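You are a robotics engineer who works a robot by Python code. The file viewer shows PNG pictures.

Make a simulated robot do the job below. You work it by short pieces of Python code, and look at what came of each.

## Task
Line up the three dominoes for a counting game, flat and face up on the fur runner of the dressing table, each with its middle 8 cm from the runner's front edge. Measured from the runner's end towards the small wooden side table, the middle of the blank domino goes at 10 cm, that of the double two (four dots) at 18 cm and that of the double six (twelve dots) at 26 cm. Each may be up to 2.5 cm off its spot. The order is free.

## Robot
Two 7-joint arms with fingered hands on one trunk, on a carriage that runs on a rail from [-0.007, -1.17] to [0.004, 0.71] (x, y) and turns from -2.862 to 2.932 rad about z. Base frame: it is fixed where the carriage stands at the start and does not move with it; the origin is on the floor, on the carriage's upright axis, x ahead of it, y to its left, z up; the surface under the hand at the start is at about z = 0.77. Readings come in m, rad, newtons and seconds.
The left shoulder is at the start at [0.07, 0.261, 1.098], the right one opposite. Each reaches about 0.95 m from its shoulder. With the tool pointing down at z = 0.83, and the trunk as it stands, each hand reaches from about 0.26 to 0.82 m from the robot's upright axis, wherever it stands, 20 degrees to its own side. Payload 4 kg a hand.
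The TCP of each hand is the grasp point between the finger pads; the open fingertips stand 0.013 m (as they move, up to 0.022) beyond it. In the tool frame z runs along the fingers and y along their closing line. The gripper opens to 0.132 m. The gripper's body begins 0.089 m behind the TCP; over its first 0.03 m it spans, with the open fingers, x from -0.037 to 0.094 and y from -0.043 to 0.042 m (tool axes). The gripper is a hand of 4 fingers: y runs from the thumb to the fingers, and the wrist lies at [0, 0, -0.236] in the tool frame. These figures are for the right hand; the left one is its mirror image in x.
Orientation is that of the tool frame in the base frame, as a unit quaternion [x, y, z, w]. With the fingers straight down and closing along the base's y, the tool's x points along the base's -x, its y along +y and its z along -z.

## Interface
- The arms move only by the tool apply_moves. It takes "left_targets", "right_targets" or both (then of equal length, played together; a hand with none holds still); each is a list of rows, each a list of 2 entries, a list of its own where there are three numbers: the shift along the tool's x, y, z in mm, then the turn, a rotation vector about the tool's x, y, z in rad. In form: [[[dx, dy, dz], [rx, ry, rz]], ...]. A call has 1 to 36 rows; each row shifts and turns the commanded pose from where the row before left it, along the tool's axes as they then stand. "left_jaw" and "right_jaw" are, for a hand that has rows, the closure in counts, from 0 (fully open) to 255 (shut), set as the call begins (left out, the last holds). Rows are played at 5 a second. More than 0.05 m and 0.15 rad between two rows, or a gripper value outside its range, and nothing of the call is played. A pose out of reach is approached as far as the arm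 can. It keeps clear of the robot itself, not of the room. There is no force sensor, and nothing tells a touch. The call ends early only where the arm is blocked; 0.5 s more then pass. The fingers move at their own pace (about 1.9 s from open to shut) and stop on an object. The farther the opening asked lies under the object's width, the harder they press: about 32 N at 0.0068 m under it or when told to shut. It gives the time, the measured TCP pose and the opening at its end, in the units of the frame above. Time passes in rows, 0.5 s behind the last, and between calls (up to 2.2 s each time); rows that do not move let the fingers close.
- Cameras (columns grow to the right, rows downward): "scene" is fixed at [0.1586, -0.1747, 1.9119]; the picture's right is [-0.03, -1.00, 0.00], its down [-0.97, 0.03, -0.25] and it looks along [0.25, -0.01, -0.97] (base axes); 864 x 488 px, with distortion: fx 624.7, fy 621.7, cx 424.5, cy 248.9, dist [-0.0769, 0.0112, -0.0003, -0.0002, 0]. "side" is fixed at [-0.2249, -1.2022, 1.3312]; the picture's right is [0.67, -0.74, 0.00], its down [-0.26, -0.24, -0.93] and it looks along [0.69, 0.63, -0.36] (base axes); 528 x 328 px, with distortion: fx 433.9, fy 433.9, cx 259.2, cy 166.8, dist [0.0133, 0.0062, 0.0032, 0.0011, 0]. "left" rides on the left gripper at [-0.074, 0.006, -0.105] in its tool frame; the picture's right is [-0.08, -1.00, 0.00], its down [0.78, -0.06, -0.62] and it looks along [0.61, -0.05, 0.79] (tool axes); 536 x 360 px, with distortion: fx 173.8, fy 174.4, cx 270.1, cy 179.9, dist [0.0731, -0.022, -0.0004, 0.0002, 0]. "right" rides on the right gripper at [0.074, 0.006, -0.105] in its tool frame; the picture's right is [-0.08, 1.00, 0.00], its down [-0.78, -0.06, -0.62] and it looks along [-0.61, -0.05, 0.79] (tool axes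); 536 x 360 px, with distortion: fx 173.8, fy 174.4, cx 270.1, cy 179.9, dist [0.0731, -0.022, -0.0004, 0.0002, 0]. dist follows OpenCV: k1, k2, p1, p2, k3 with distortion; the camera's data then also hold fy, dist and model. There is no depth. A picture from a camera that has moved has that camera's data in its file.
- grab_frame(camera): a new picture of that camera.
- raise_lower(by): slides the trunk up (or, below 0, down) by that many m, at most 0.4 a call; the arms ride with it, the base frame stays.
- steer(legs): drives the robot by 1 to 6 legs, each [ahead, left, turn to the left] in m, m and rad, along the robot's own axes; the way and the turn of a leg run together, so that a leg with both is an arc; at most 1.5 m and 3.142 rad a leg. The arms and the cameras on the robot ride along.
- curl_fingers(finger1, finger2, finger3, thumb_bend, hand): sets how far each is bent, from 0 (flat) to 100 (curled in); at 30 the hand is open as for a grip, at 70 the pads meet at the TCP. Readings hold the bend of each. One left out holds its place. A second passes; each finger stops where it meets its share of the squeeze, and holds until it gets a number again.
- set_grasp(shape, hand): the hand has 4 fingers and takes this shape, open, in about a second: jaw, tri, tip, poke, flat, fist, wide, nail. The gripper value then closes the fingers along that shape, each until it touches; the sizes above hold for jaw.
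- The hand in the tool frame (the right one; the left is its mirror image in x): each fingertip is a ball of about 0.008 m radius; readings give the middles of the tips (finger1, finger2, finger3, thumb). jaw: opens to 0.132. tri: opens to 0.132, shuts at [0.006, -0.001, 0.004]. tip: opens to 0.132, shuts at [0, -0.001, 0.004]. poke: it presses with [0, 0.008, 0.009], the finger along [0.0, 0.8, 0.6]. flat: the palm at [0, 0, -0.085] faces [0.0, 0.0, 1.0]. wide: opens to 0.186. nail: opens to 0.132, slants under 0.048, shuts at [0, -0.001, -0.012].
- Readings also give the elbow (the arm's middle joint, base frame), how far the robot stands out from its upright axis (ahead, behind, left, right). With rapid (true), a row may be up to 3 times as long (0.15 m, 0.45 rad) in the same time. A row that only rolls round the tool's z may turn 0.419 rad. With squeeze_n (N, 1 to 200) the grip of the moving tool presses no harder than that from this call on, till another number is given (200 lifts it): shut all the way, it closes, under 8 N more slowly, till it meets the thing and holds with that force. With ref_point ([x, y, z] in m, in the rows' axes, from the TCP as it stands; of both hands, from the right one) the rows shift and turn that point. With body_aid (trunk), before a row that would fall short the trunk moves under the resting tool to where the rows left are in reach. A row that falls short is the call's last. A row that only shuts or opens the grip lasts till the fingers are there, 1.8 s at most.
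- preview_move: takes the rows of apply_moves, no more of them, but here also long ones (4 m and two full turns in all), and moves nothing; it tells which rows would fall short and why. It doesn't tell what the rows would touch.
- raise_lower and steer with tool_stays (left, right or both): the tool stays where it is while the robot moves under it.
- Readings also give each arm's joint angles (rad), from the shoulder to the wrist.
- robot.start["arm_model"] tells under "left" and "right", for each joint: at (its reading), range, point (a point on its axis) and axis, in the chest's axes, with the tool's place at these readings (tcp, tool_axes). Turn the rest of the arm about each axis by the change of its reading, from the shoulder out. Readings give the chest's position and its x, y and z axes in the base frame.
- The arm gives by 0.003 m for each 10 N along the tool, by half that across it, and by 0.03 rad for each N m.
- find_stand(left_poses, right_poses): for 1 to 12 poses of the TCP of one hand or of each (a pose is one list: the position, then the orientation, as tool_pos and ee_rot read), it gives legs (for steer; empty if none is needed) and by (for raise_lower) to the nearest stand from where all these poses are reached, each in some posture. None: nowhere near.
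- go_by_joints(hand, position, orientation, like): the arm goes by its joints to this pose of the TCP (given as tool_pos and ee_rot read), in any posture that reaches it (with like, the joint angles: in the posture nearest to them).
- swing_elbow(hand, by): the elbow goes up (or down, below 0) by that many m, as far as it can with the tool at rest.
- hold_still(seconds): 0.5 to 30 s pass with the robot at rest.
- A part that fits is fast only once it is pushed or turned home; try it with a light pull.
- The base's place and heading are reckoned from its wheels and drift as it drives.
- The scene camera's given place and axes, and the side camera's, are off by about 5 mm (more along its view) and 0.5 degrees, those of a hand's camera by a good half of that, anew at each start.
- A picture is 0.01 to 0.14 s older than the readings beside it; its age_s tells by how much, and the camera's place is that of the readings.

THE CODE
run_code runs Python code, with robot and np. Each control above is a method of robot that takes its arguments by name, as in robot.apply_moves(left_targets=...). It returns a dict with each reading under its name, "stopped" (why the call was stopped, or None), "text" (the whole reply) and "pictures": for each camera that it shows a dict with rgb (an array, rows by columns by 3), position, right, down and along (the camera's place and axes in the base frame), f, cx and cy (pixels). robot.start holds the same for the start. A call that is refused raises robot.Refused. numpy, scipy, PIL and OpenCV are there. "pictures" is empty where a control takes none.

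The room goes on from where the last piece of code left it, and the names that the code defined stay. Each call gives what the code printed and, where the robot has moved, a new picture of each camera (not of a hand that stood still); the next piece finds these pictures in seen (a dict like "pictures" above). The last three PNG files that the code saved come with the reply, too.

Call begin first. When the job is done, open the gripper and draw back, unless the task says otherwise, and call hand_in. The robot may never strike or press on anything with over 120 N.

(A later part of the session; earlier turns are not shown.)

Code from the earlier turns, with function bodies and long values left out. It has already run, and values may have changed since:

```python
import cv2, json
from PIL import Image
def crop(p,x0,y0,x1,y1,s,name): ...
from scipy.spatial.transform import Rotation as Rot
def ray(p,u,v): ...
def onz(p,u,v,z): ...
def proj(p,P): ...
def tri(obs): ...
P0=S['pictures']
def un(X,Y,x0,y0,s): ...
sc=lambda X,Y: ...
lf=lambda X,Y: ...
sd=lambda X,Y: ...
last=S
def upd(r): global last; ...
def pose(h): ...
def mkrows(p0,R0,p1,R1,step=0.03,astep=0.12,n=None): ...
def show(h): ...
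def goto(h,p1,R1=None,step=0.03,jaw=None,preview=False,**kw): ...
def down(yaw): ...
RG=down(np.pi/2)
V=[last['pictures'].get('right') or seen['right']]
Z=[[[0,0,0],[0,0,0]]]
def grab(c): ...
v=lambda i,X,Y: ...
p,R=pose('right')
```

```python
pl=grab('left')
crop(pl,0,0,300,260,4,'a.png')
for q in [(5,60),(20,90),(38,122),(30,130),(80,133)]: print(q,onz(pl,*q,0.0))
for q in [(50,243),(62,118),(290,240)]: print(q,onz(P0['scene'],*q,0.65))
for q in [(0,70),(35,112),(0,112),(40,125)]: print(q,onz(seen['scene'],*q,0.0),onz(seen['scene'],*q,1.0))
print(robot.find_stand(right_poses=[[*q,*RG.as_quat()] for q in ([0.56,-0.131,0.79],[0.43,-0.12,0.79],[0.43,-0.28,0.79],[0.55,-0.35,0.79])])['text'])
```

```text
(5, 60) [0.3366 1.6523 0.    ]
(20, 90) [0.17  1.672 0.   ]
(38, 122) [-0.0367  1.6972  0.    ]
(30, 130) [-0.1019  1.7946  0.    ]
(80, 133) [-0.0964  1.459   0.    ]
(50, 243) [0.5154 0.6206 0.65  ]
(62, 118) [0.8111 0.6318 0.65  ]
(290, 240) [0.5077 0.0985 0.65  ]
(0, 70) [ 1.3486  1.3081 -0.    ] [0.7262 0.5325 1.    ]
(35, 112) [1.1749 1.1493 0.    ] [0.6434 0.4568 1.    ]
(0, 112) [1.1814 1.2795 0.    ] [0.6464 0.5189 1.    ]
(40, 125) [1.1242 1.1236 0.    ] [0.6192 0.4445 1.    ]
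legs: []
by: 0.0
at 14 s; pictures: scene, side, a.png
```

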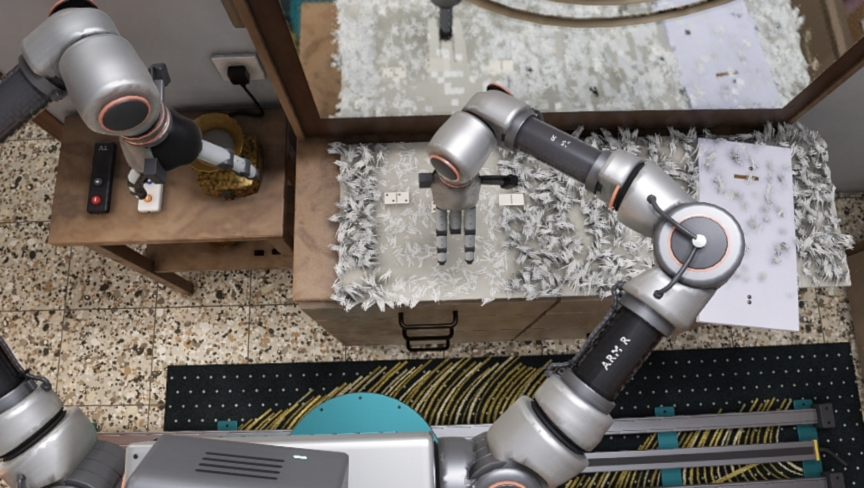

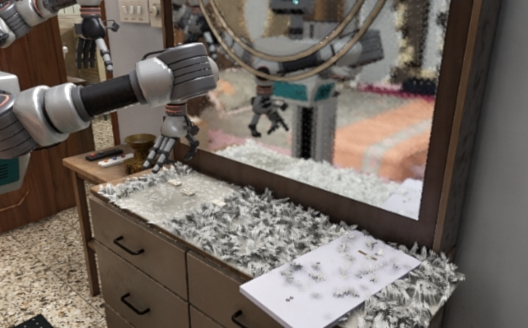

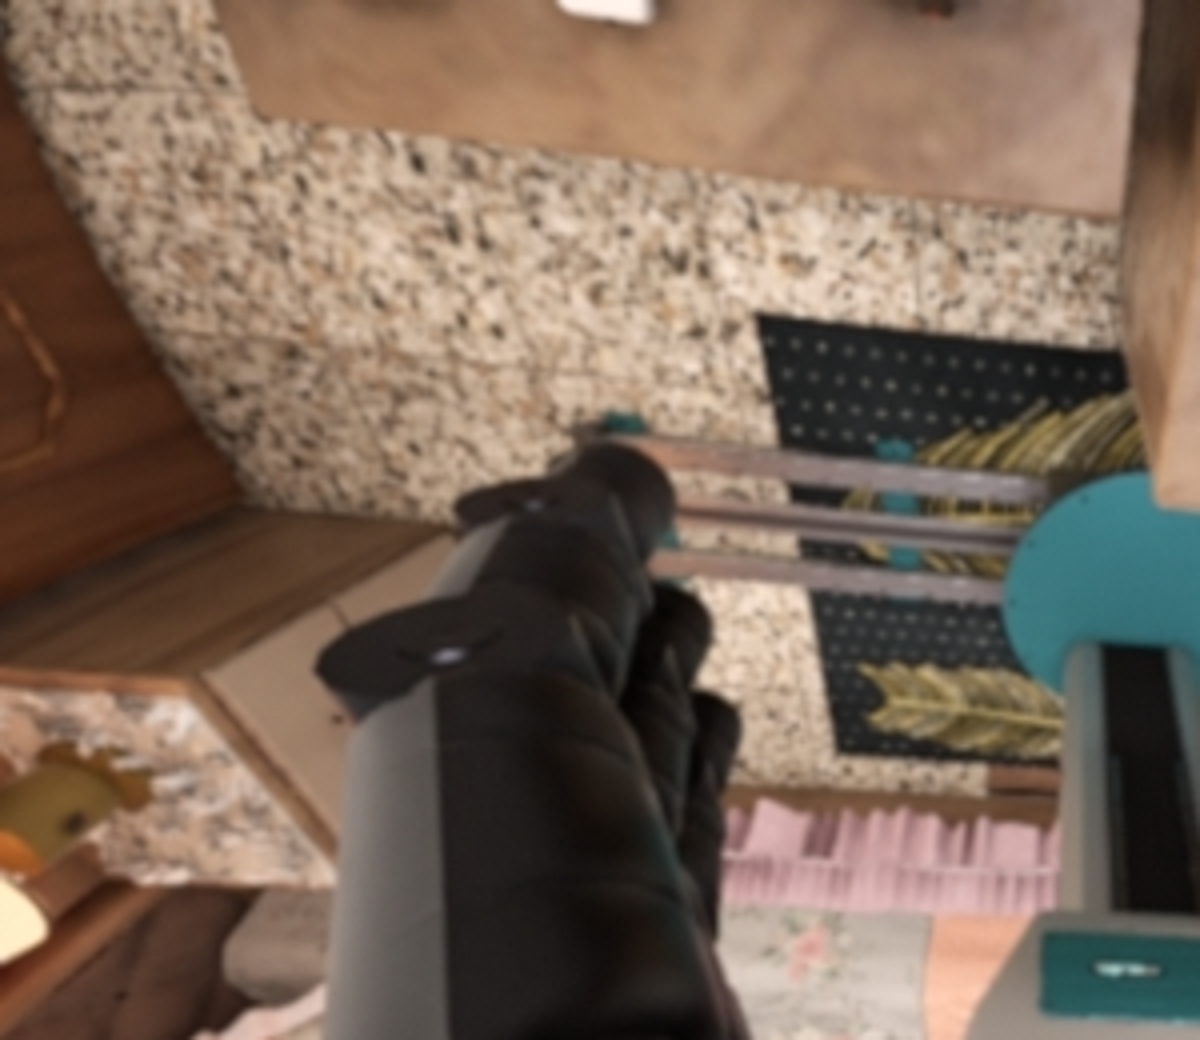

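```python
upd(robot.steer(legs=[[0,0.17,0]],tool_stays='right')); show('right'); print(last['robot x, y, heading'],last['chest position'])
for q in ([0.56,-0.131,0.79],[0.43,-0.12,0.79],[0.43,-0.28,0.79],[0.55,-0.35,0.79]):
    goto('right',q,RG,preview=True)
```

```text
right t 17.4 [ 0.5101 -0.2315  0.8891] rot [ 0.7076 -0.7066 -0.001  -0.001 ] gap 0.0346 j [-1.084, 2.005, 1.0, 1.709, -1.388, 1.422, 0.503] elbow [0.2384, -0.42, 1.1667]
[0.0009, 0.1656, 0.004] [0.0007, 0.1675, 1.098]
every row is in reach
right fingertips at the last pose, as now bent (base frame): [[0.459, -0.154, 0.801], [0.535, -0.131, 0.8], [0.459, -0.108, 0.801], [0.587, -0.131, 0.803]]
every row is in reach
right fingertips at the last pose, as now bent (base frame): [[0.329, -0.143, 0.801], [0.405, -0.12, 0.8], [0.329, -0.097, 0.801], [0.457, -0.12, 0.803]]
every row is in reach
right fingertips at the last pose, as now bent (base frame): [[0.329, -0.303, 0.801], [0.405, -0.28, 0.8], [0.329, -0.257, 0.801], [0.457, -0.28, 0.803]]
every row is in reach
right fingertips at the last pose, as now bent (base frame): [[0.449, -0.373, 0.801], [0.525, -0.35, 0.8], [0.449, -0.327, 0.801], [0.577, -0.35, 0.803]]
at 17 s; pictures: scene, left, side
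```

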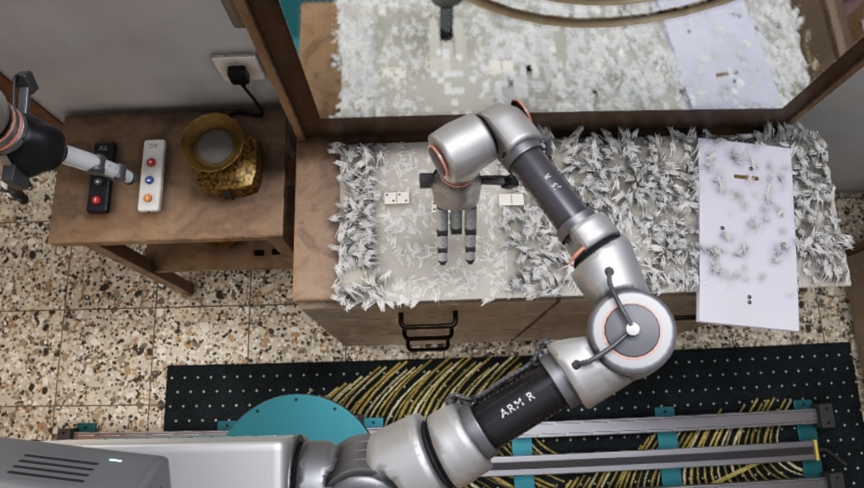

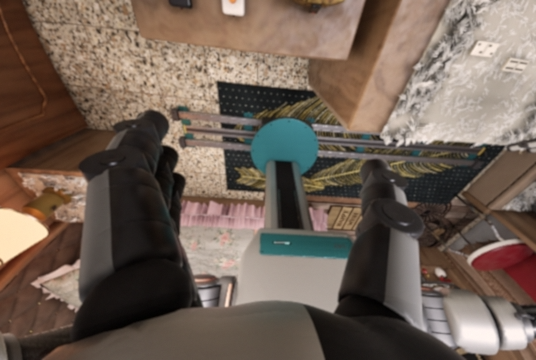

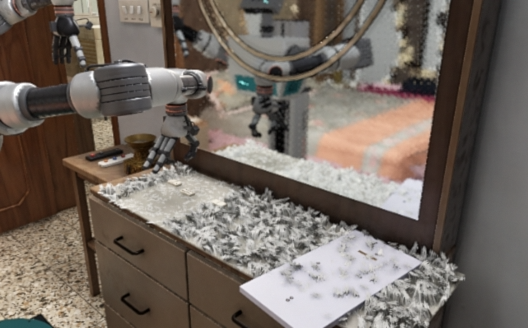

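```python
W=[]
def view():
    p=grab('right'); p=dict(p); p['tcp'],p['R']=pose('right'); p['tips']=last['right_fingertips']; W.append(p); return p
view()
goto('right',[0.53,-0.23,0.85],down(0)); view()
goto('right',[0.50,-0.16,0.86],down(0.6)); view()
goto('right',[0.50,-0.04,0.87],RG); view()
goto('right',[0.54,-0.14,0.85],RG); view()
goto('right',[0.51,-0.22,0.86],down(2.3)); view()
goto('right',[0.54,-0.35,0.86],RG); view()
goto('right',[0.54,-0.222,0.84],RG); view()
def ortho(p,z,x0,x1,y0,y1,res=0.0005):
    xs=np.arange(x1,x0,-res); ys=np.arange(y1,y0,-res)
    X,Y=np.meshgrid(xs,ys,indexing='ij')
    uv=proj(p,np.stack([X.ravel(),Y.ravel(),np.full(X.size,z)],1)).reshape(*X.shape,2).astype(np.float32)
    return cv2.remap(p['rgb'],uv[...,0],uv[...,1],cv2.INTER_CUBIC)
ims=[ortho(p,0.79,0.49,0.61,-0.39,-0.08) for p in W]
Image.fromarray(np.vstack([np.hstack(ims[i:i+2]) for i in range(0,8,2)])).save('a.png')
crop(W[3],60,0,480,280,3,'b.png')
```

```text
right t 20.7 [ 0.5305 -0.231   0.8501] rot [0.001 1.    0.    0.001] gap 0.0346 j [-0.901, 2.192, 0.552, 1.653, -1.203, 1.124, 1.998] elbow [0.2701, -0.3864, 1.2162]
right t 22.4 [ 0.4983 -0.1605  0.8602] rot [-0.2951  0.9555 -0.002   0.001 ] gap 0.0346 j [-0.92, 2.234, 0.658, 1.822, -1.264, 1.138, 1.639] elbow [0.2817, -0.3758, 1.2292]
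right t 24.6 [ 0.502  -0.0374  0.8691] rot [ 0.7091 -0.7051 -0.002   0.003 ] gap 0.0346 j [-1.056, 2.477, 0.864, 1.813, -1.23, 1.147, 0.925] elbow [0.3492, -0.3035, 1.2346]
right t 25.9 [ 0.5401 -0.1408  0.8492] rot [ 0.7081 -0.7061 -0.002  -0.002 ] gap 0.0346 j [-1.031, 2.325, 0.738, 1.682, -1.222, 1.134, 0.632] elbow [0.3164, -0.3508, 1.2149]
right t 27.9 [ 0.5083 -0.2194  0.8625] rot [ 0.9121 -0.41    0.002   0.    ] gap 0.0346 j [-0.874, 2.135, 0.604, 1.745, -1.267, 1.18, -0.222] elbow [0.2537, -0.3964, 1.2159]
right t 29.8 [ 0.5403 -0.3508  0.857 ] rot [ 0.7076 -0.7066 -0.003  -0.002 ] gap 0.0346 j [-0.867, 2.049, 0.501, 1.415, -1.176, 1.223, 0.086] elbow [0.2321, -0.4177, 1.1963]
right t 31.2 [ 0.5405 -0.2209  0.8404] rot [-0.7071  0.7071 -0.001  -0.003 ] gap 0.0346 j [-0.932, 2.241, 0.543, 1.623, -1.173, 1.091, 0.424] elbow [0.2837, -0.3771, 1.2185]
at 31 s; pictures: scene, right, side, a.png, b.png
```

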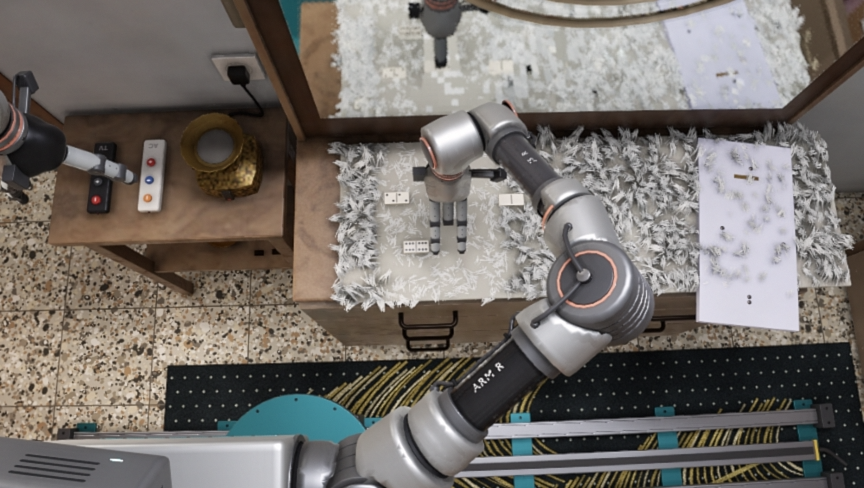

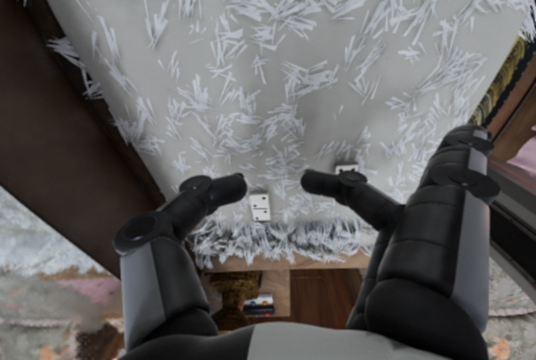

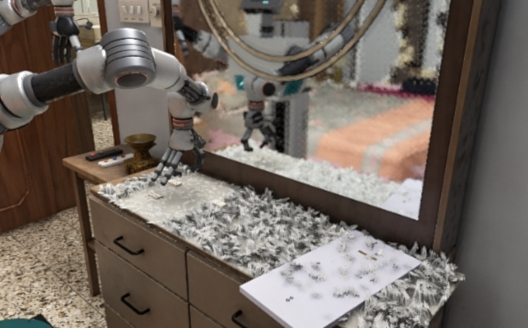

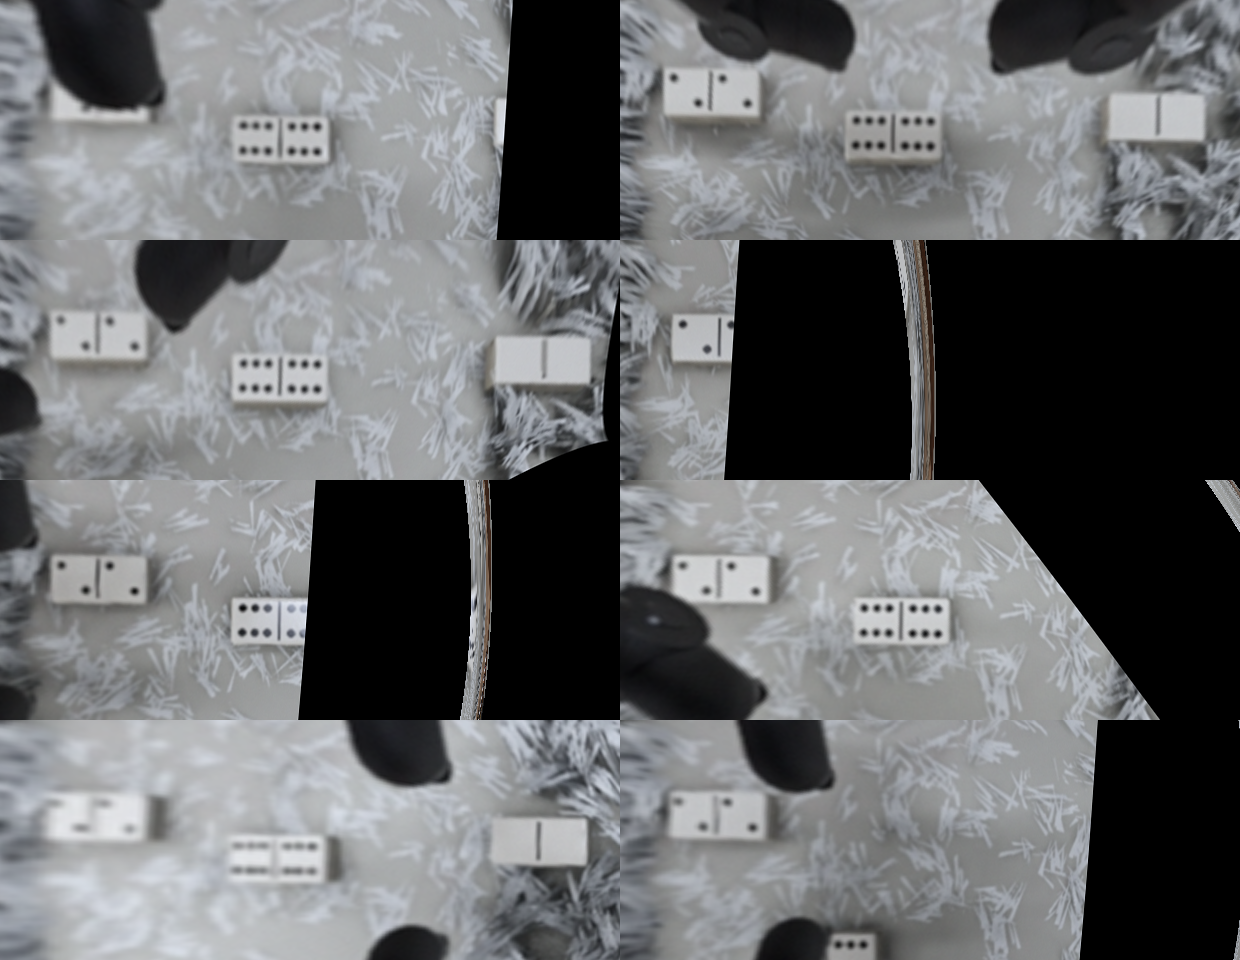

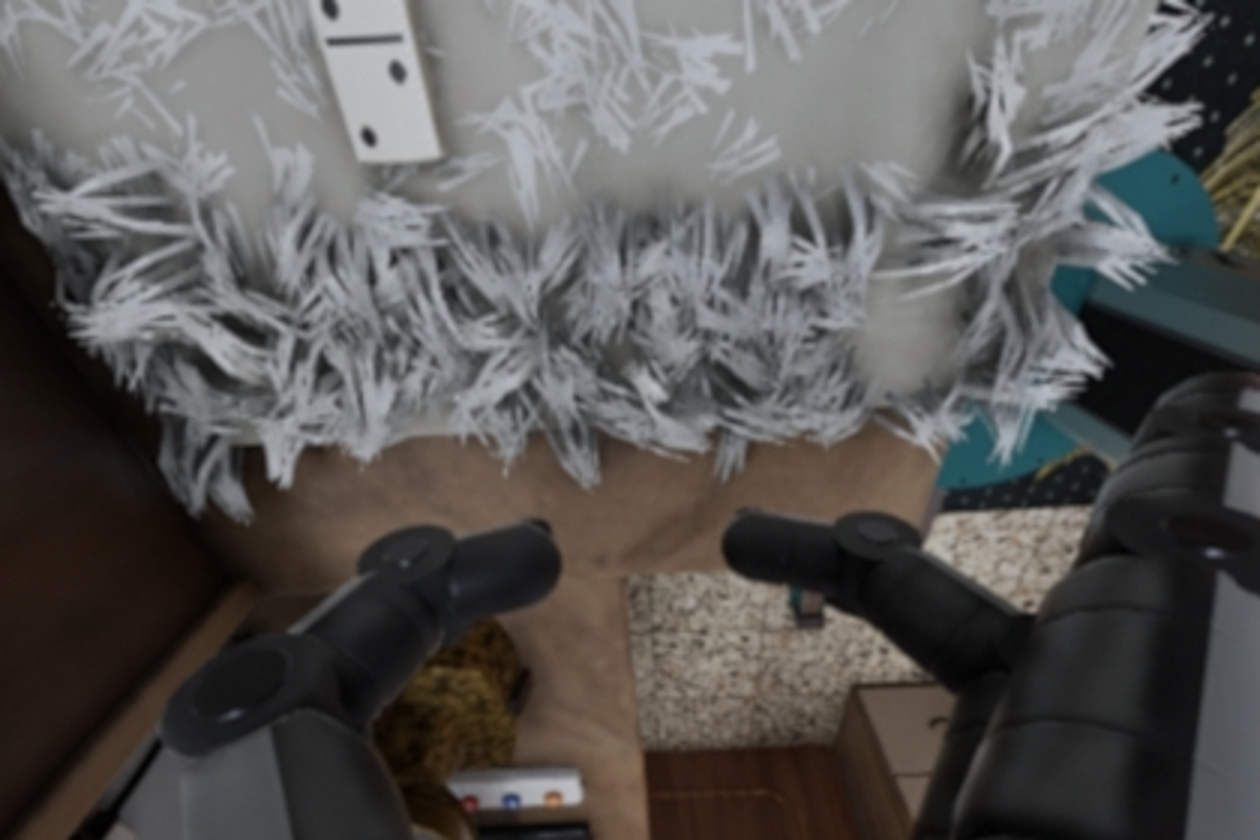

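```python
print(last['text'][-900:])
s1=grab('scene')
goto('right',[0.47,-0.17,0.87],RG); view()
goto('right',[0.47,-0.27,0.87],RG); view()
goto('right',[0.47,-0.42,0.90],RG); view()
s2=grab('scene')
crop(s2,280,100,580,330,4,'a.png')
ims=[ortho(p,0.79,0.40,0.60,-0.39,-0.08) for p in (W[6],W[7],W[8],W[9])]
Image.fromarray(np.vstack([np.hstack(ims[i:i+2]) for i in range(0,4,2)])).save('b.png')
```

```text
5, 0.0052], [0.0228, 0.0738, 0.0052], [0.0004, -0.0759, 0.0044]]
left_joint angles: [2.135, 0.529, -1.611, 1.522, -1.087, 1.831, -0.522]
left_elbow: [0.3557, 0.5902, 1.274]
right_tool_pos: [0.5405, -0.2209, 0.8404]
right_ee_rot: [-0.707, 0.707, -0.001, -0.003]
right_finger_gap: 0.0346
right_shape: nail
right_bend: [1.0, 64.0, 1.0, 47.0]
right_fingertips: [[0.0225, 0.1014, -0.011], [-0.0001, 0.0247, -0.0102], [-0.0234, 0.1011, -0.011], [-0.0007, -0.0269, -0.0132]]
right_joint angles: [-0.932, 2.241, 0.543, 1.623, -1.173, 1.091, 0.424]
right_elbow: [0.2837, -0.3771, 1.2185]
right joints allow a turn about the tool's z of: [2.793, -3.491]
trunk travel left (down, up): [-0.575, 0.365]
robot x, y, heading: [0.0009, 0.1656, 0.004]
stands out: [0.62, 0.218, 0.753, 1.549]
chest position: [0.0001, 0.1689, 1.0961]
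chest axes: [[1.0, 0.0015, -0.0001], [-0.0015, 1.0, -0.0001], [0.0001, 0.0001, 1.0]]
right t 32.7 [ 0.4695 -0.1717  0.8696] rot [-0.7071  0.7071 -0.002   0.    ] gap 0.0346 j [-0.78, 2.206, 0.525, 1.916, -1.248, 1.108, 0.67] elbow [0.2551, -0.3834, 1.2435]
right t 33.9 [ 0.4705 -0.2693  0.8687] rot [ 0.7081 -0.7061 -0.001  -0.002 ] gap 0.0346 j [-0.675, 1.986, 0.44, 1.805, -1.302, 1.234, 0.412] elbow [0.1961, -0.4312, 1.2069]
right t 35.5 [ 0.4689 -0.4204  0.9054] rot [-0.7041  0.7101  0.      0.002 ] gap 0.0346 j [-0.478, 1.782, 0.379, 1.487, -1.37, 1.478, 0.003] elbow [0.1391, -0.4538, 1.1662]
at 35 s; pictures: scene, right, side, a.png, b.png
```

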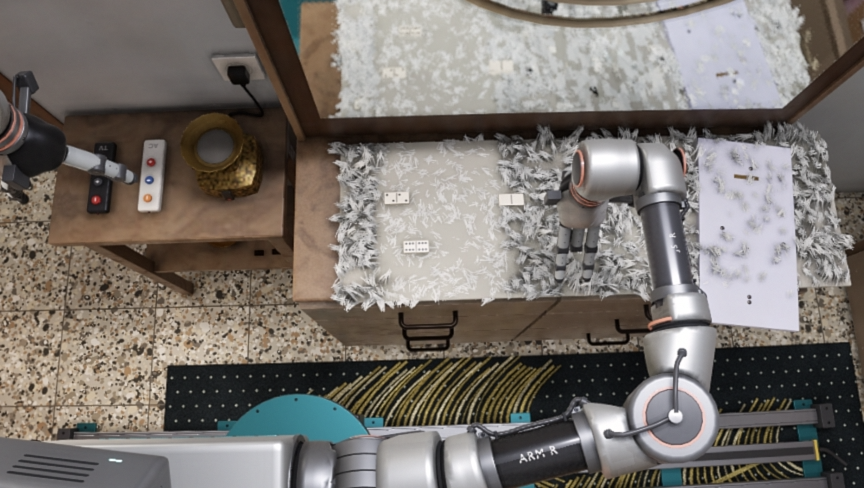

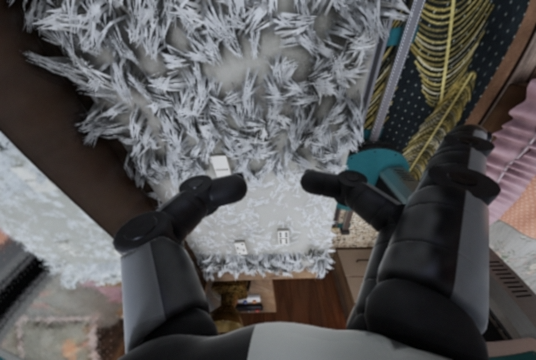

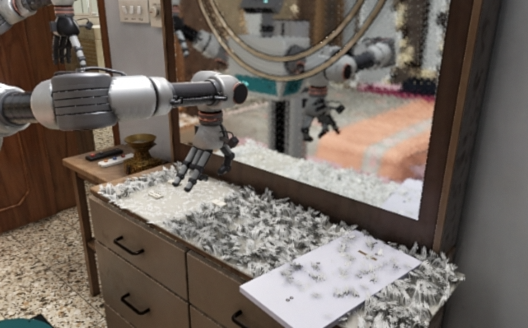

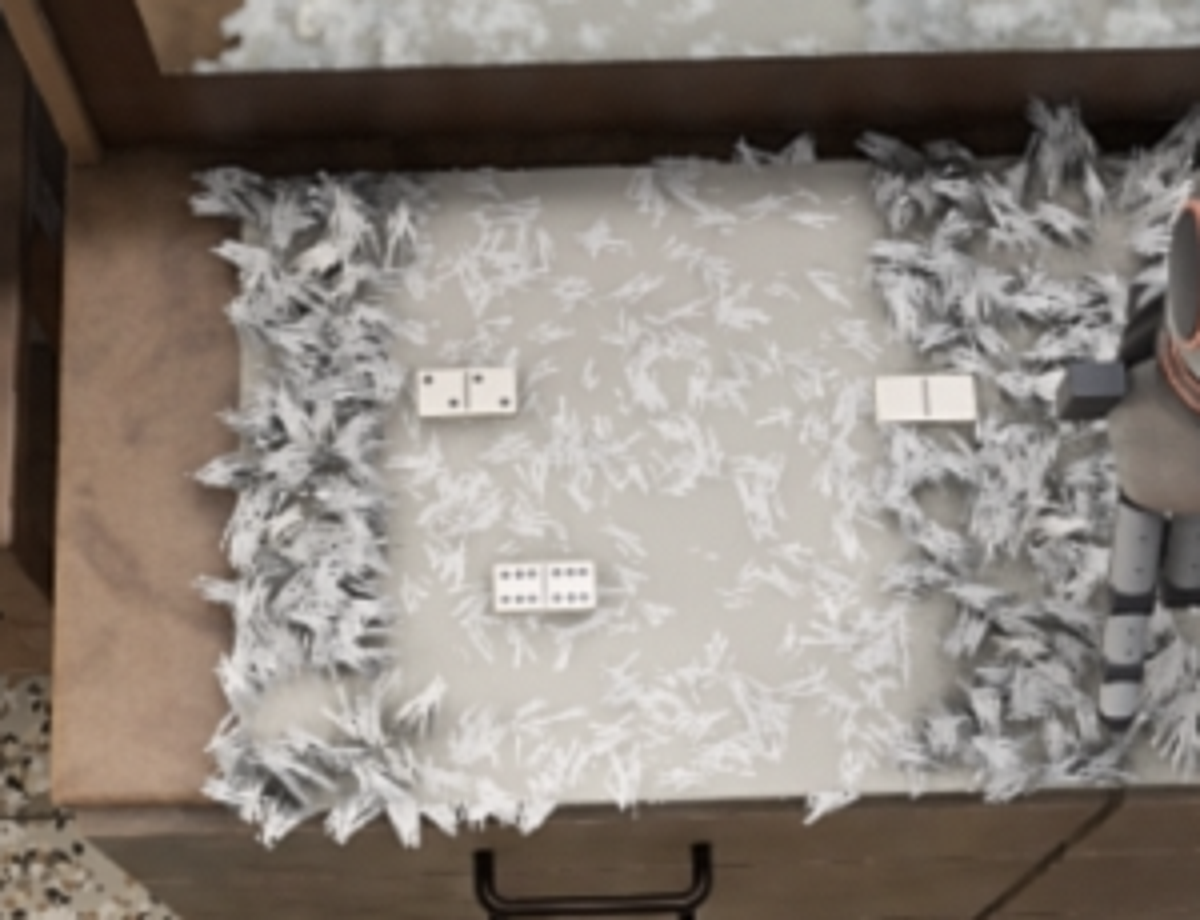

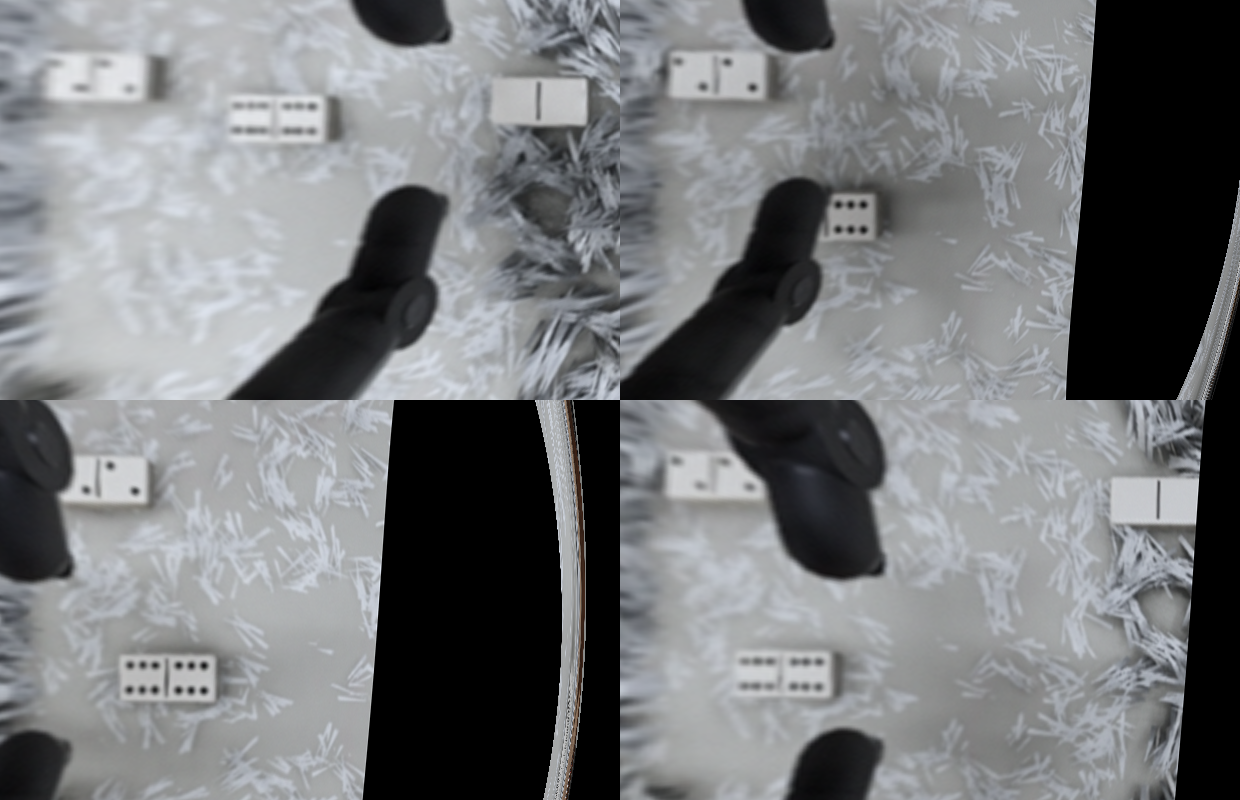

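```python
from scipy.optimize import least_squares
def o2px(i,c,r,x1,y1=-0.08,z=0.79): return proj(W[i],[x1-r*0.0005,y1-c*0.0005,z])[0]
O=[]
for i,n,c,r in [(0,'six0',280.5,139),(1,'two',91,91),(1,'six0',273.5,133),(1,'blank',538,116.5),(2,'two',97.5,93),(2,'six0',280,137),(2,'blank',544,119),(3,'two',99.5,97),(4,'two',98,98),(4,'six0',279.5,140.5),(5,'two',99.5,98),(5,'six0',281,141),(6,'two',93,96),(6,'six0',275,138),(6,'blank',539,121),(7,'two',96,95)]:
    O.append((i,n,o2px(i,c,r,0.61)))
for i,n,c,r in [(8,'two',98,78),(8,'six',167,278),(9,'six',161,274),(9,'blank',538.5,100),(9,'two',93,74)]:
    O.append((i,n,o2px(i,c,r,0.60)))
names=['two','six0','blank','six']
def corr(p,m,e=np.zeros(6)):
    # m: mount shift (tool axes) and turn; e: pose noise
    R=p['R']; dR=Rot.from_rotvec(R.apply(m[3:6])+e[3:]); q=dict(p)
    q['position']=np.array(p['position'])+R.apply(m[:3])+e[:3]
    for k in ('right','down','along'): q[k]=dR.apply(p[k])
    return q
NW=10
def res(x):
    m=x[:6]; P=x[6:18].reshape(4,3); E=x[18:].reshape(NW,6); r=[]
    C=[corr(W[i],m,E[i]) for i in range(NW)]
    for i,n,uv in O: r+=list((proj(C[i],P[names.index(n)])[0]-uv)/0.35)
    r+=list(m[:3]/0.003)+list(m[3:]/0.005)+list((E[:,:3]/0.0006).ravel())+list((E[:,3:]/0.0025).ravel())
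    return np.array(r)
x0=np.r_[np.zeros(6),[.56,-.13,.79,.54,-.22,.79,.55,-.35,.79,.46,-.163,.79],np.zeros(6*NW)]
sol=least_squares(res,x0,x_scale=0.001); M=sol.x[:6]
sdv=np.sqrt(np.diag(np.linalg.inv(sol.jac.T@sol.jac)))
print('mount',M,sdv[:6],'cost',sol.cost); print(sol.x[6:18].reshape(4,3)); print(sdv[6:18].reshape(4,3))
D=dict(zip(names,sol.x[6:18].reshape(4,3)))
p=corr(W[3],M)
for z in (0.772,0.782):
    print(z,[onz(p,*un(X,Y,60,0,3),z) for X,Y in [(435,436),(320,444),(880,409),(245,445)]])
print('table end',[onz(p,*un(X,Y,60,0,3),0.772) for X,Y in [(680,572),(260,595)]])
p=corr(W[7],M)
for t in p['tips']: print(t,proj(p,p['tcp']+p['R'].apply(t))[0])
ims=[ortho(corr(W[i],M),0.782,0.32,0.62,-0.36,0.04,0.0006) for i in (3,8,9,5)]
Image.fromarray(np.vstack([np.hstack(ims[i:i+2]) for i in range(0,4,2)])).save('b.png')
```

```text
mount [-0.0002 -0.0018  0.0001  0.001   0.0011 -0.0029] [0.0008 0.0008 0.003  0.0034 0.0036 0.0028] cost 8.133141917143151
[[ 0.5627 -0.1296  0.7915]
 [ 0.5418 -0.2197  0.7917]
 [ 0.5507 -0.35    0.792 ]
 [ 0.4637 -0.1647  0.7927]]
[[0.0006 0.0006 0.0031]
 [0.0005 0.0005 0.0031]
 [0.0006 0.0007 0.0031]
 [0.0007 0.0014 0.0037]]
0.772 [array([ 0.5877, -0.0143,  0.772 ]), array([ 0.6364, -0.0136,  0.772 ]), array([ 0.4029, -0.0127,  0.772 ]), array([ 0.6668, -0.0149,  0.772 ])]
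0.782 [array([ 0.5834, -0.0191,  0.782 ]), array([ 0.6296, -0.0184,  0.782 ]), array([ 0.4076, -0.0175,  0.782 ]), array([ 0.6586, -0.0196,  0.782 ])]
table end [array([0.4851, 0.0699, 0.772 ]), array([0.7035, 0.0689, 0.772 ])]
[0.0225, 0.1014, -0.011] [454.4253 137.9809]
[-0.0001, 0.0247, -0.0102] [310.0715 177.709 ]
[-0.0234, 0.1011, -0.011] [416.7479 197.7926]
[-0.0007, -0.0269, -0.0132] [235.5211 185.406 ]
at 35 s; pictures: b.png
```

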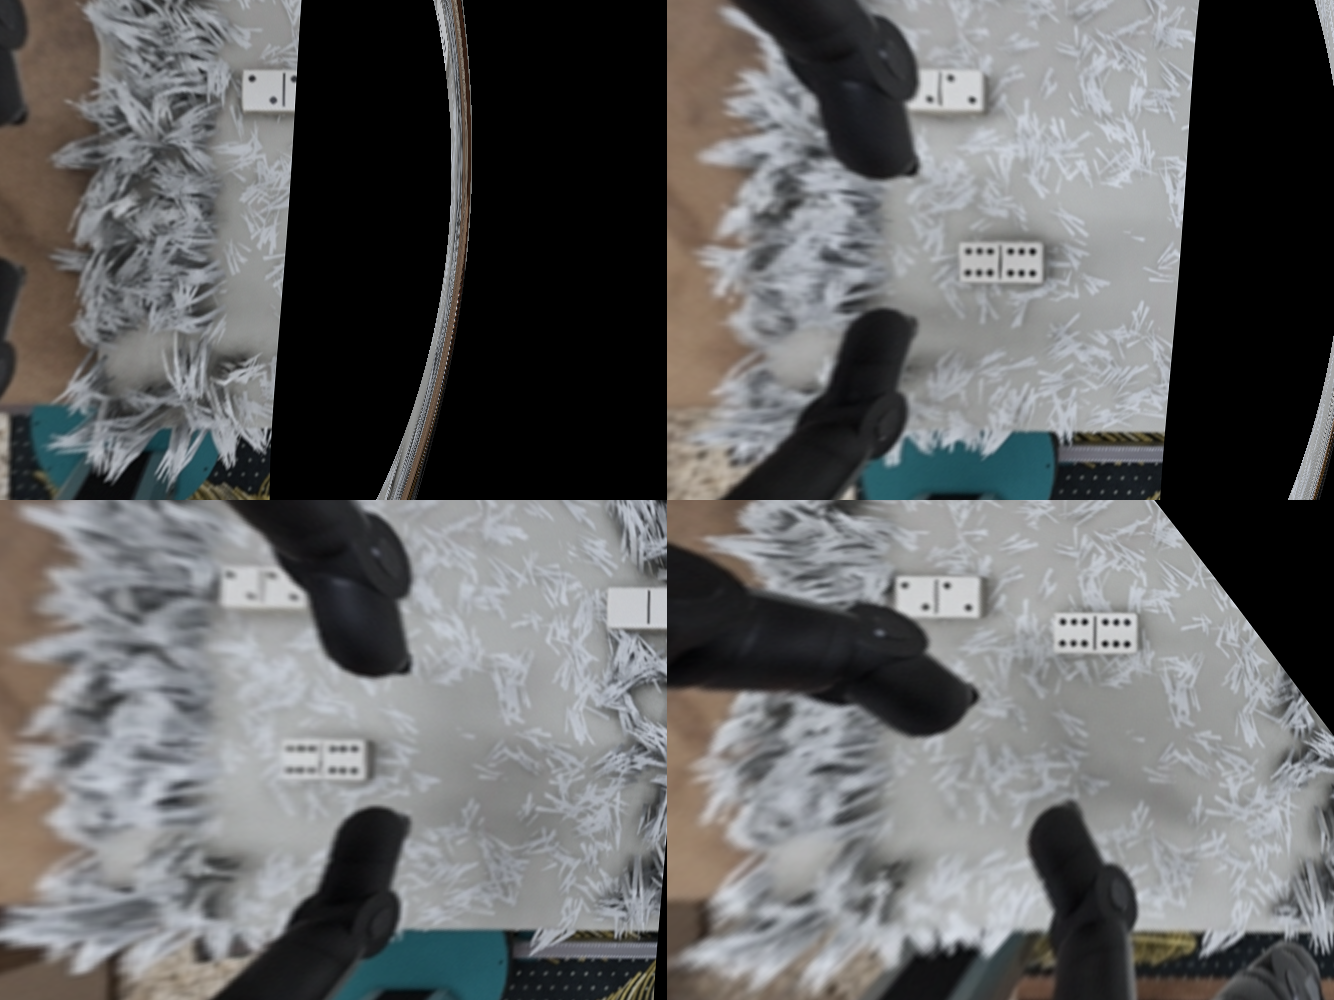

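```python
E=sol.x[18:].reshape(NW,6)
def ncc(a,b):
    a=a.mean(2);b=b.mean(2);a=a-cv2.GaussianBlur(a,(0,0),8);b=b-cv2.GaussianBlur(b,(0,0),8)
    a=cv2.GaussianBlur(a,(0,0),1);b=cv2.GaussianBlur(b,(0,0),1)
    return (a*b).sum()/np.sqrt((a*a).sum()*(b*b).sum())
for i,j,box in [(1,5,(0.48,0.525,-0.26,-0.17)),(2,5,(0.46,0.52,-0.26,-0.17)),(8,9,(0.43,0.49,-0.225,-0.195)),(0,1,(0.48,0.525,-0.28,-0.19))]:
    zs=np.arange(0.772,0.795,0.001)
    s=[ncc(ortho(corr(W[i],M,E[i]),z,*box),ortho(corr(W[j],M,E[j]),z,*box)) for z in zs]
    print(i,j,zs[np.argmax(s)],max(s))
goto('right',[0.4637,-0.1647,0.86],RG)
goto('right',[0.4637,-0.1647,0.815],RG,step=0.015); p=view()
def over(p,name,pts=(),box=(190,100,370,250),s=6):
    q=corr(p,M); x0,y0,x1,y1=box
    im=cv2.resize(p['rgb'][y0:y1,x0:x1],None,fx=s,fy=s,interpolation=cv2.INTER_CUBIC)
    im=(255*(im/255.)**0.7).astype(np.uint8)
    for P in pts:
        u=(proj(q,P)[0]-[x0,y0]+.5)*s-.5; cv2.drawMarker(im,tuple(int(round(a)) for a in u),(255,0,0),cv2.MARKER_CROSS,12,1)
    Image.fromarray(im).save(name)
def rect(c): return [np.array(c)+[a*0.012,b*0.024,0] for a,b in [(0,0),(1,1),(1,-1),(-1,1),(-1,-1)]]
def tips(p): return [p['tcp']+p['R'].apply(p['tips'][k]) for k in (1,3)]
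over(p,'a.png',rect(D['six'])+tips(p)); print(tips(p))
```

```text
1 5 0.783 0.8620580380841057
2 5 0.783 0.8812100454260603
8 9 0.782 0.5957272517914312
0 1 0.782 0.877532653991909
right t 37.7 [ 0.4634 -0.1673  0.8544] rot [ 0.7071 -0.7071  0.003   0.003 ] gap 0.0346 j [-0.805, 2.22, 0.513, 1.941, -1.274, 1.072, 0.705] elbow [0.264, -0.3782, 1.244]
right t 38.8 [ 0.4623 -0.1616  0.8167] rot [ 0.7071 -0.7071 -0.003   0.002 ] gap 0.0346 j [-0.901, 2.236, 0.518, 1.929, -1.316, 0.998, 0.731] elbow [0.2791, -0.3784, 1.2263]
[array([ 0.4377, -0.1615,  0.8271]), array([ 0.4893, -0.1609,  0.8297])]
at 39 s; pictures: scene, right, side, a.png
```

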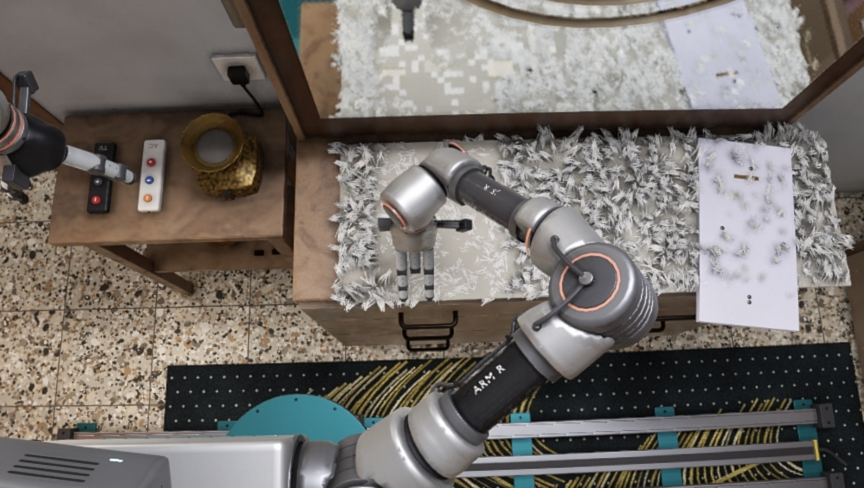

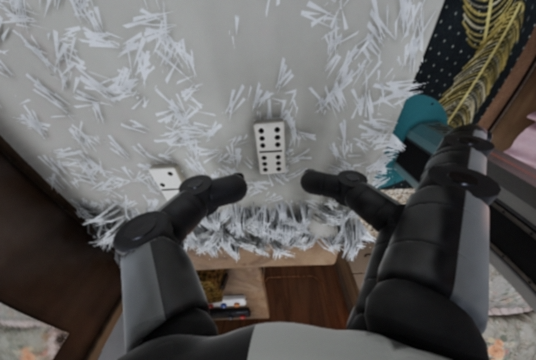

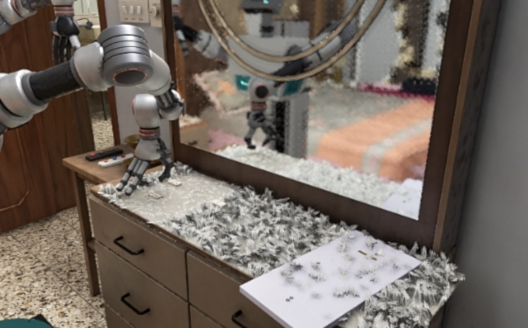

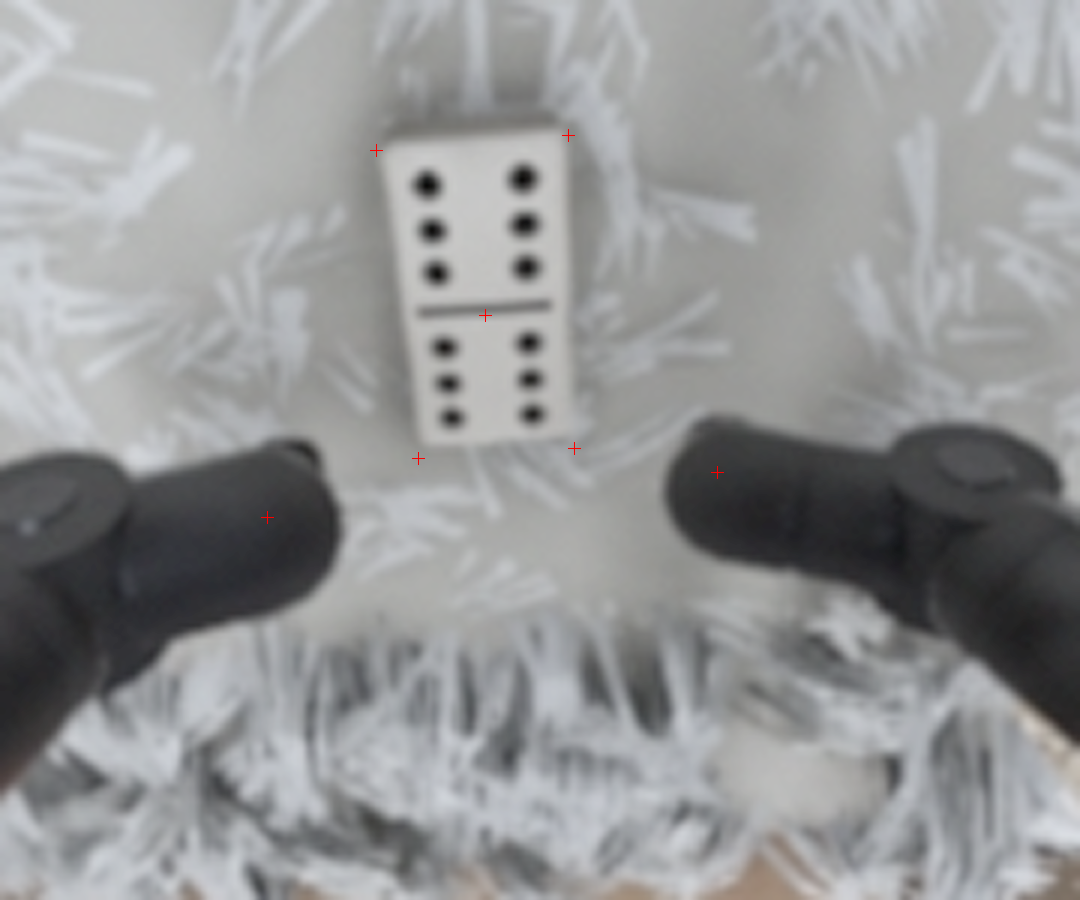

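```python
def go(p1,R1=RG,step=0.02,settle=2,jaw=None,**kw):
    p0,R0=pose('right'); rows=mkrows(p0,R0,p1,R1,step)+Z*settle
    a={'right_targets':rows}
    if jaw is not None: a['right_jaw']=jaw
    upd(robot.apply_moves(**a,**kw)); st()
def rel(d,n=1,settle=2,jaw=None,**kw):
    p0,R0=pose('right'); rows=mkrows(p0,R0,p0+np.array(d),R0,n=n)+Z*settle
    a={'right_targets':rows}
    if jaw is not None: a['right_jaw']=jaw
    upd(robot.apply_moves(**a,**kw)); st()
def st():
    p,R=pose('right'); print('t',last['time'],p,'rot err',(R*RG.inv()).as_rotvec(),'gap',last['right_finger_gap'],last['right_bend'],[last['right_fingertips'][k] for k in (1,3)])
upd(robot.hold_still(seconds=0.5)); st()
go([0.4630,-0.1655,0.800],step=0.008)
go([0.4630,-0.1655,0.787],step=0.005)
p=view(); over(p,'a.png',rect(D['six'])+tips(p)); print(tips(p))
```

```text
t 39.3 [ 0.4622 -0.1615  0.817 ] rot err [0.0014 0.0071 0.    ] gap 0.0346 [1.0, 64.0, 1.0, 47.0] [[-0.0001, 0.0247, -0.0102], [-0.0007, -0.0269, -0.0132]]
t 40.3 [ 0.4634 -0.1661  0.8003] rot err [-0.     -0.0028  0.0028] gap 0.0346 [1.0, 64.0, 1.0, 47.0] [[-0.0001, 0.0247, -0.0102], [-0.0007, -0.0269, -0.0132]]
t 41.4 [ 0.4633 -0.167   0.7856] rot err [-0.     -0.0028  0.0028] gap 0.0346 [1.0, 64.0, 1.0, 47.0] [[-0.0001, 0.0247, -0.0102], [-0.0007, -0.0269, -0.0132]]
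[array([ 0.4386, -0.167 ,  0.7957]), array([ 0.4902, -0.1662,  0.7989])]
at 41 s; pictures: scene, right, side, a.png
```

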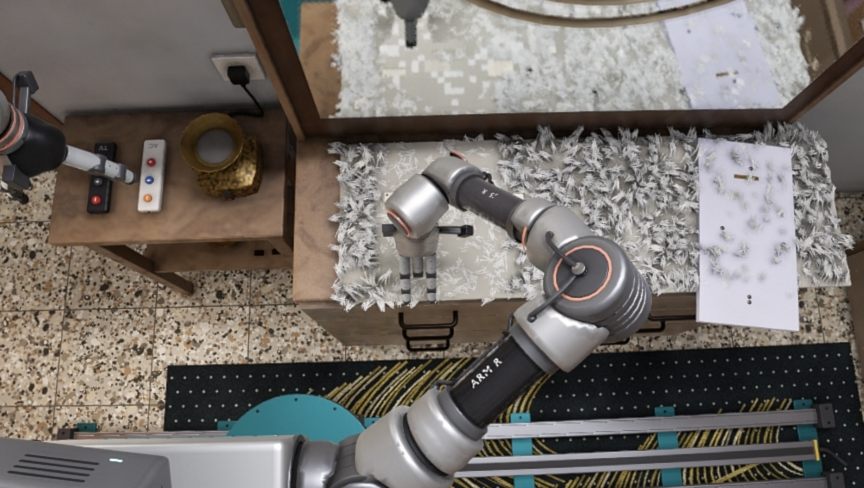

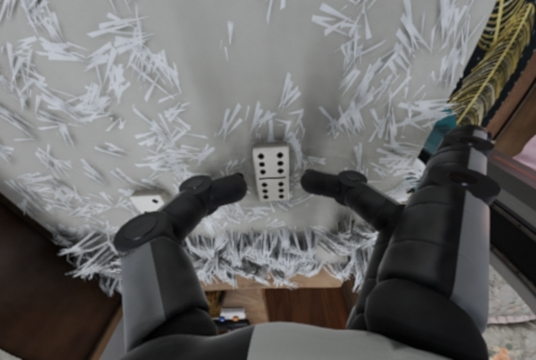

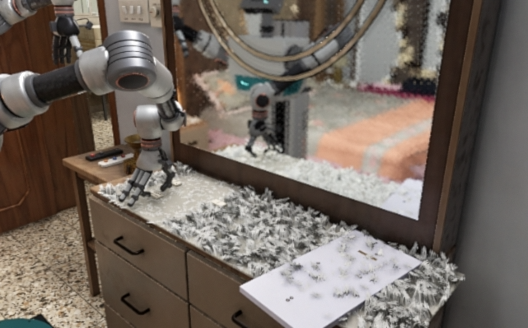

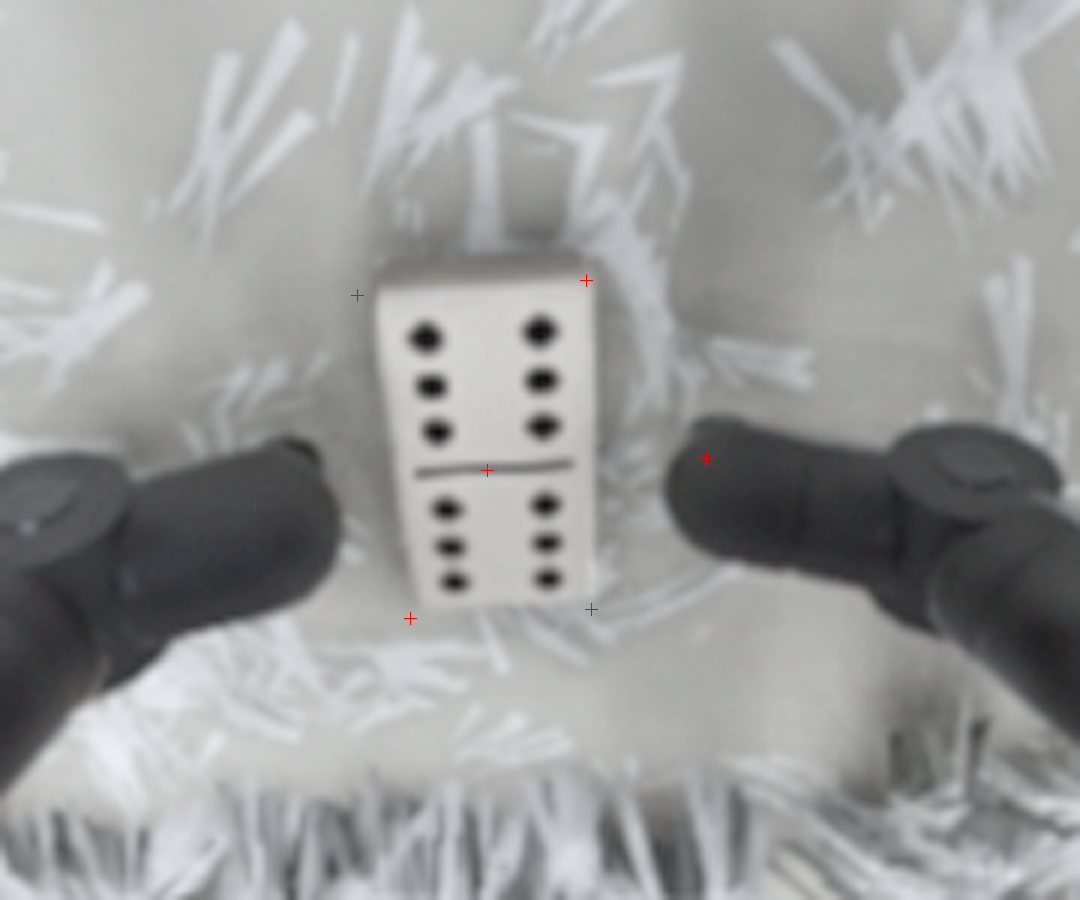

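```python
prev=p
def surfz(p,ref,box):
    # height of the camera over the runner by texture: returns apparent dz of the surface
    return None
for k in range(3):
    rel([0,0.0005 if k<2 else 0,-0.002]); p=view(); over(p,f's{k}.png',rect(D['six'])+tips(p),box=(170,120,400,230),s=5); print(last['right_fingertips'])
```

```text
t 42.1 [ 0.4633 -0.164   0.7838] rot err [-0.     -0.0028  0.0028] gap 0.0346 [1.0, 64.0, 1.0, 47.0] [[-0.0001, 0.0247, -0.0102], [-0.0007, -0.0269, -0.0132]]
[[0.0225, 0.1014, -0.011], [-0.0001, 0.0247, -0.0102], [-0.0234, 0.1011, -0.011], [-0.0007, -0.0269, -0.0132]]
t 42.8 [ 0.4631 -0.1648  0.7816] rot err [-0.     -0.0028  0.0028] gap 0.0346 [1.0, 64.0, 1.0, 47.0] [[-0.0001, 0.0247, -0.0102], [-0.0007, -0.0269, -0.0132]]
[[0.0225, 0.1014, -0.011], [-0.0001, 0.0247, -0.0102], [-0.0234, 0.1011, -0.011], [-0.0007, -0.0269, -0.0132]]
t 43.5 [ 0.4639 -0.1633  0.7794] rot err [-0.     -0.0028  0.0028] gap 0.0346 [1.0, 64.0, 1.0, 47.0] [[-0.0001, 0.0247, -0.0102], [-0.0007, -0.0269, -0.0132]]
[[0.0225, 0.1014, -0.011], [-0.0001, 0.0247, -0.0102], [-0.0234, 0.1011, -0.011], [-0.0007, -0.0269, -0.0132]]
at 44 s; pictures: scene, right, side, s0.png, s1.png, s2.png
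```

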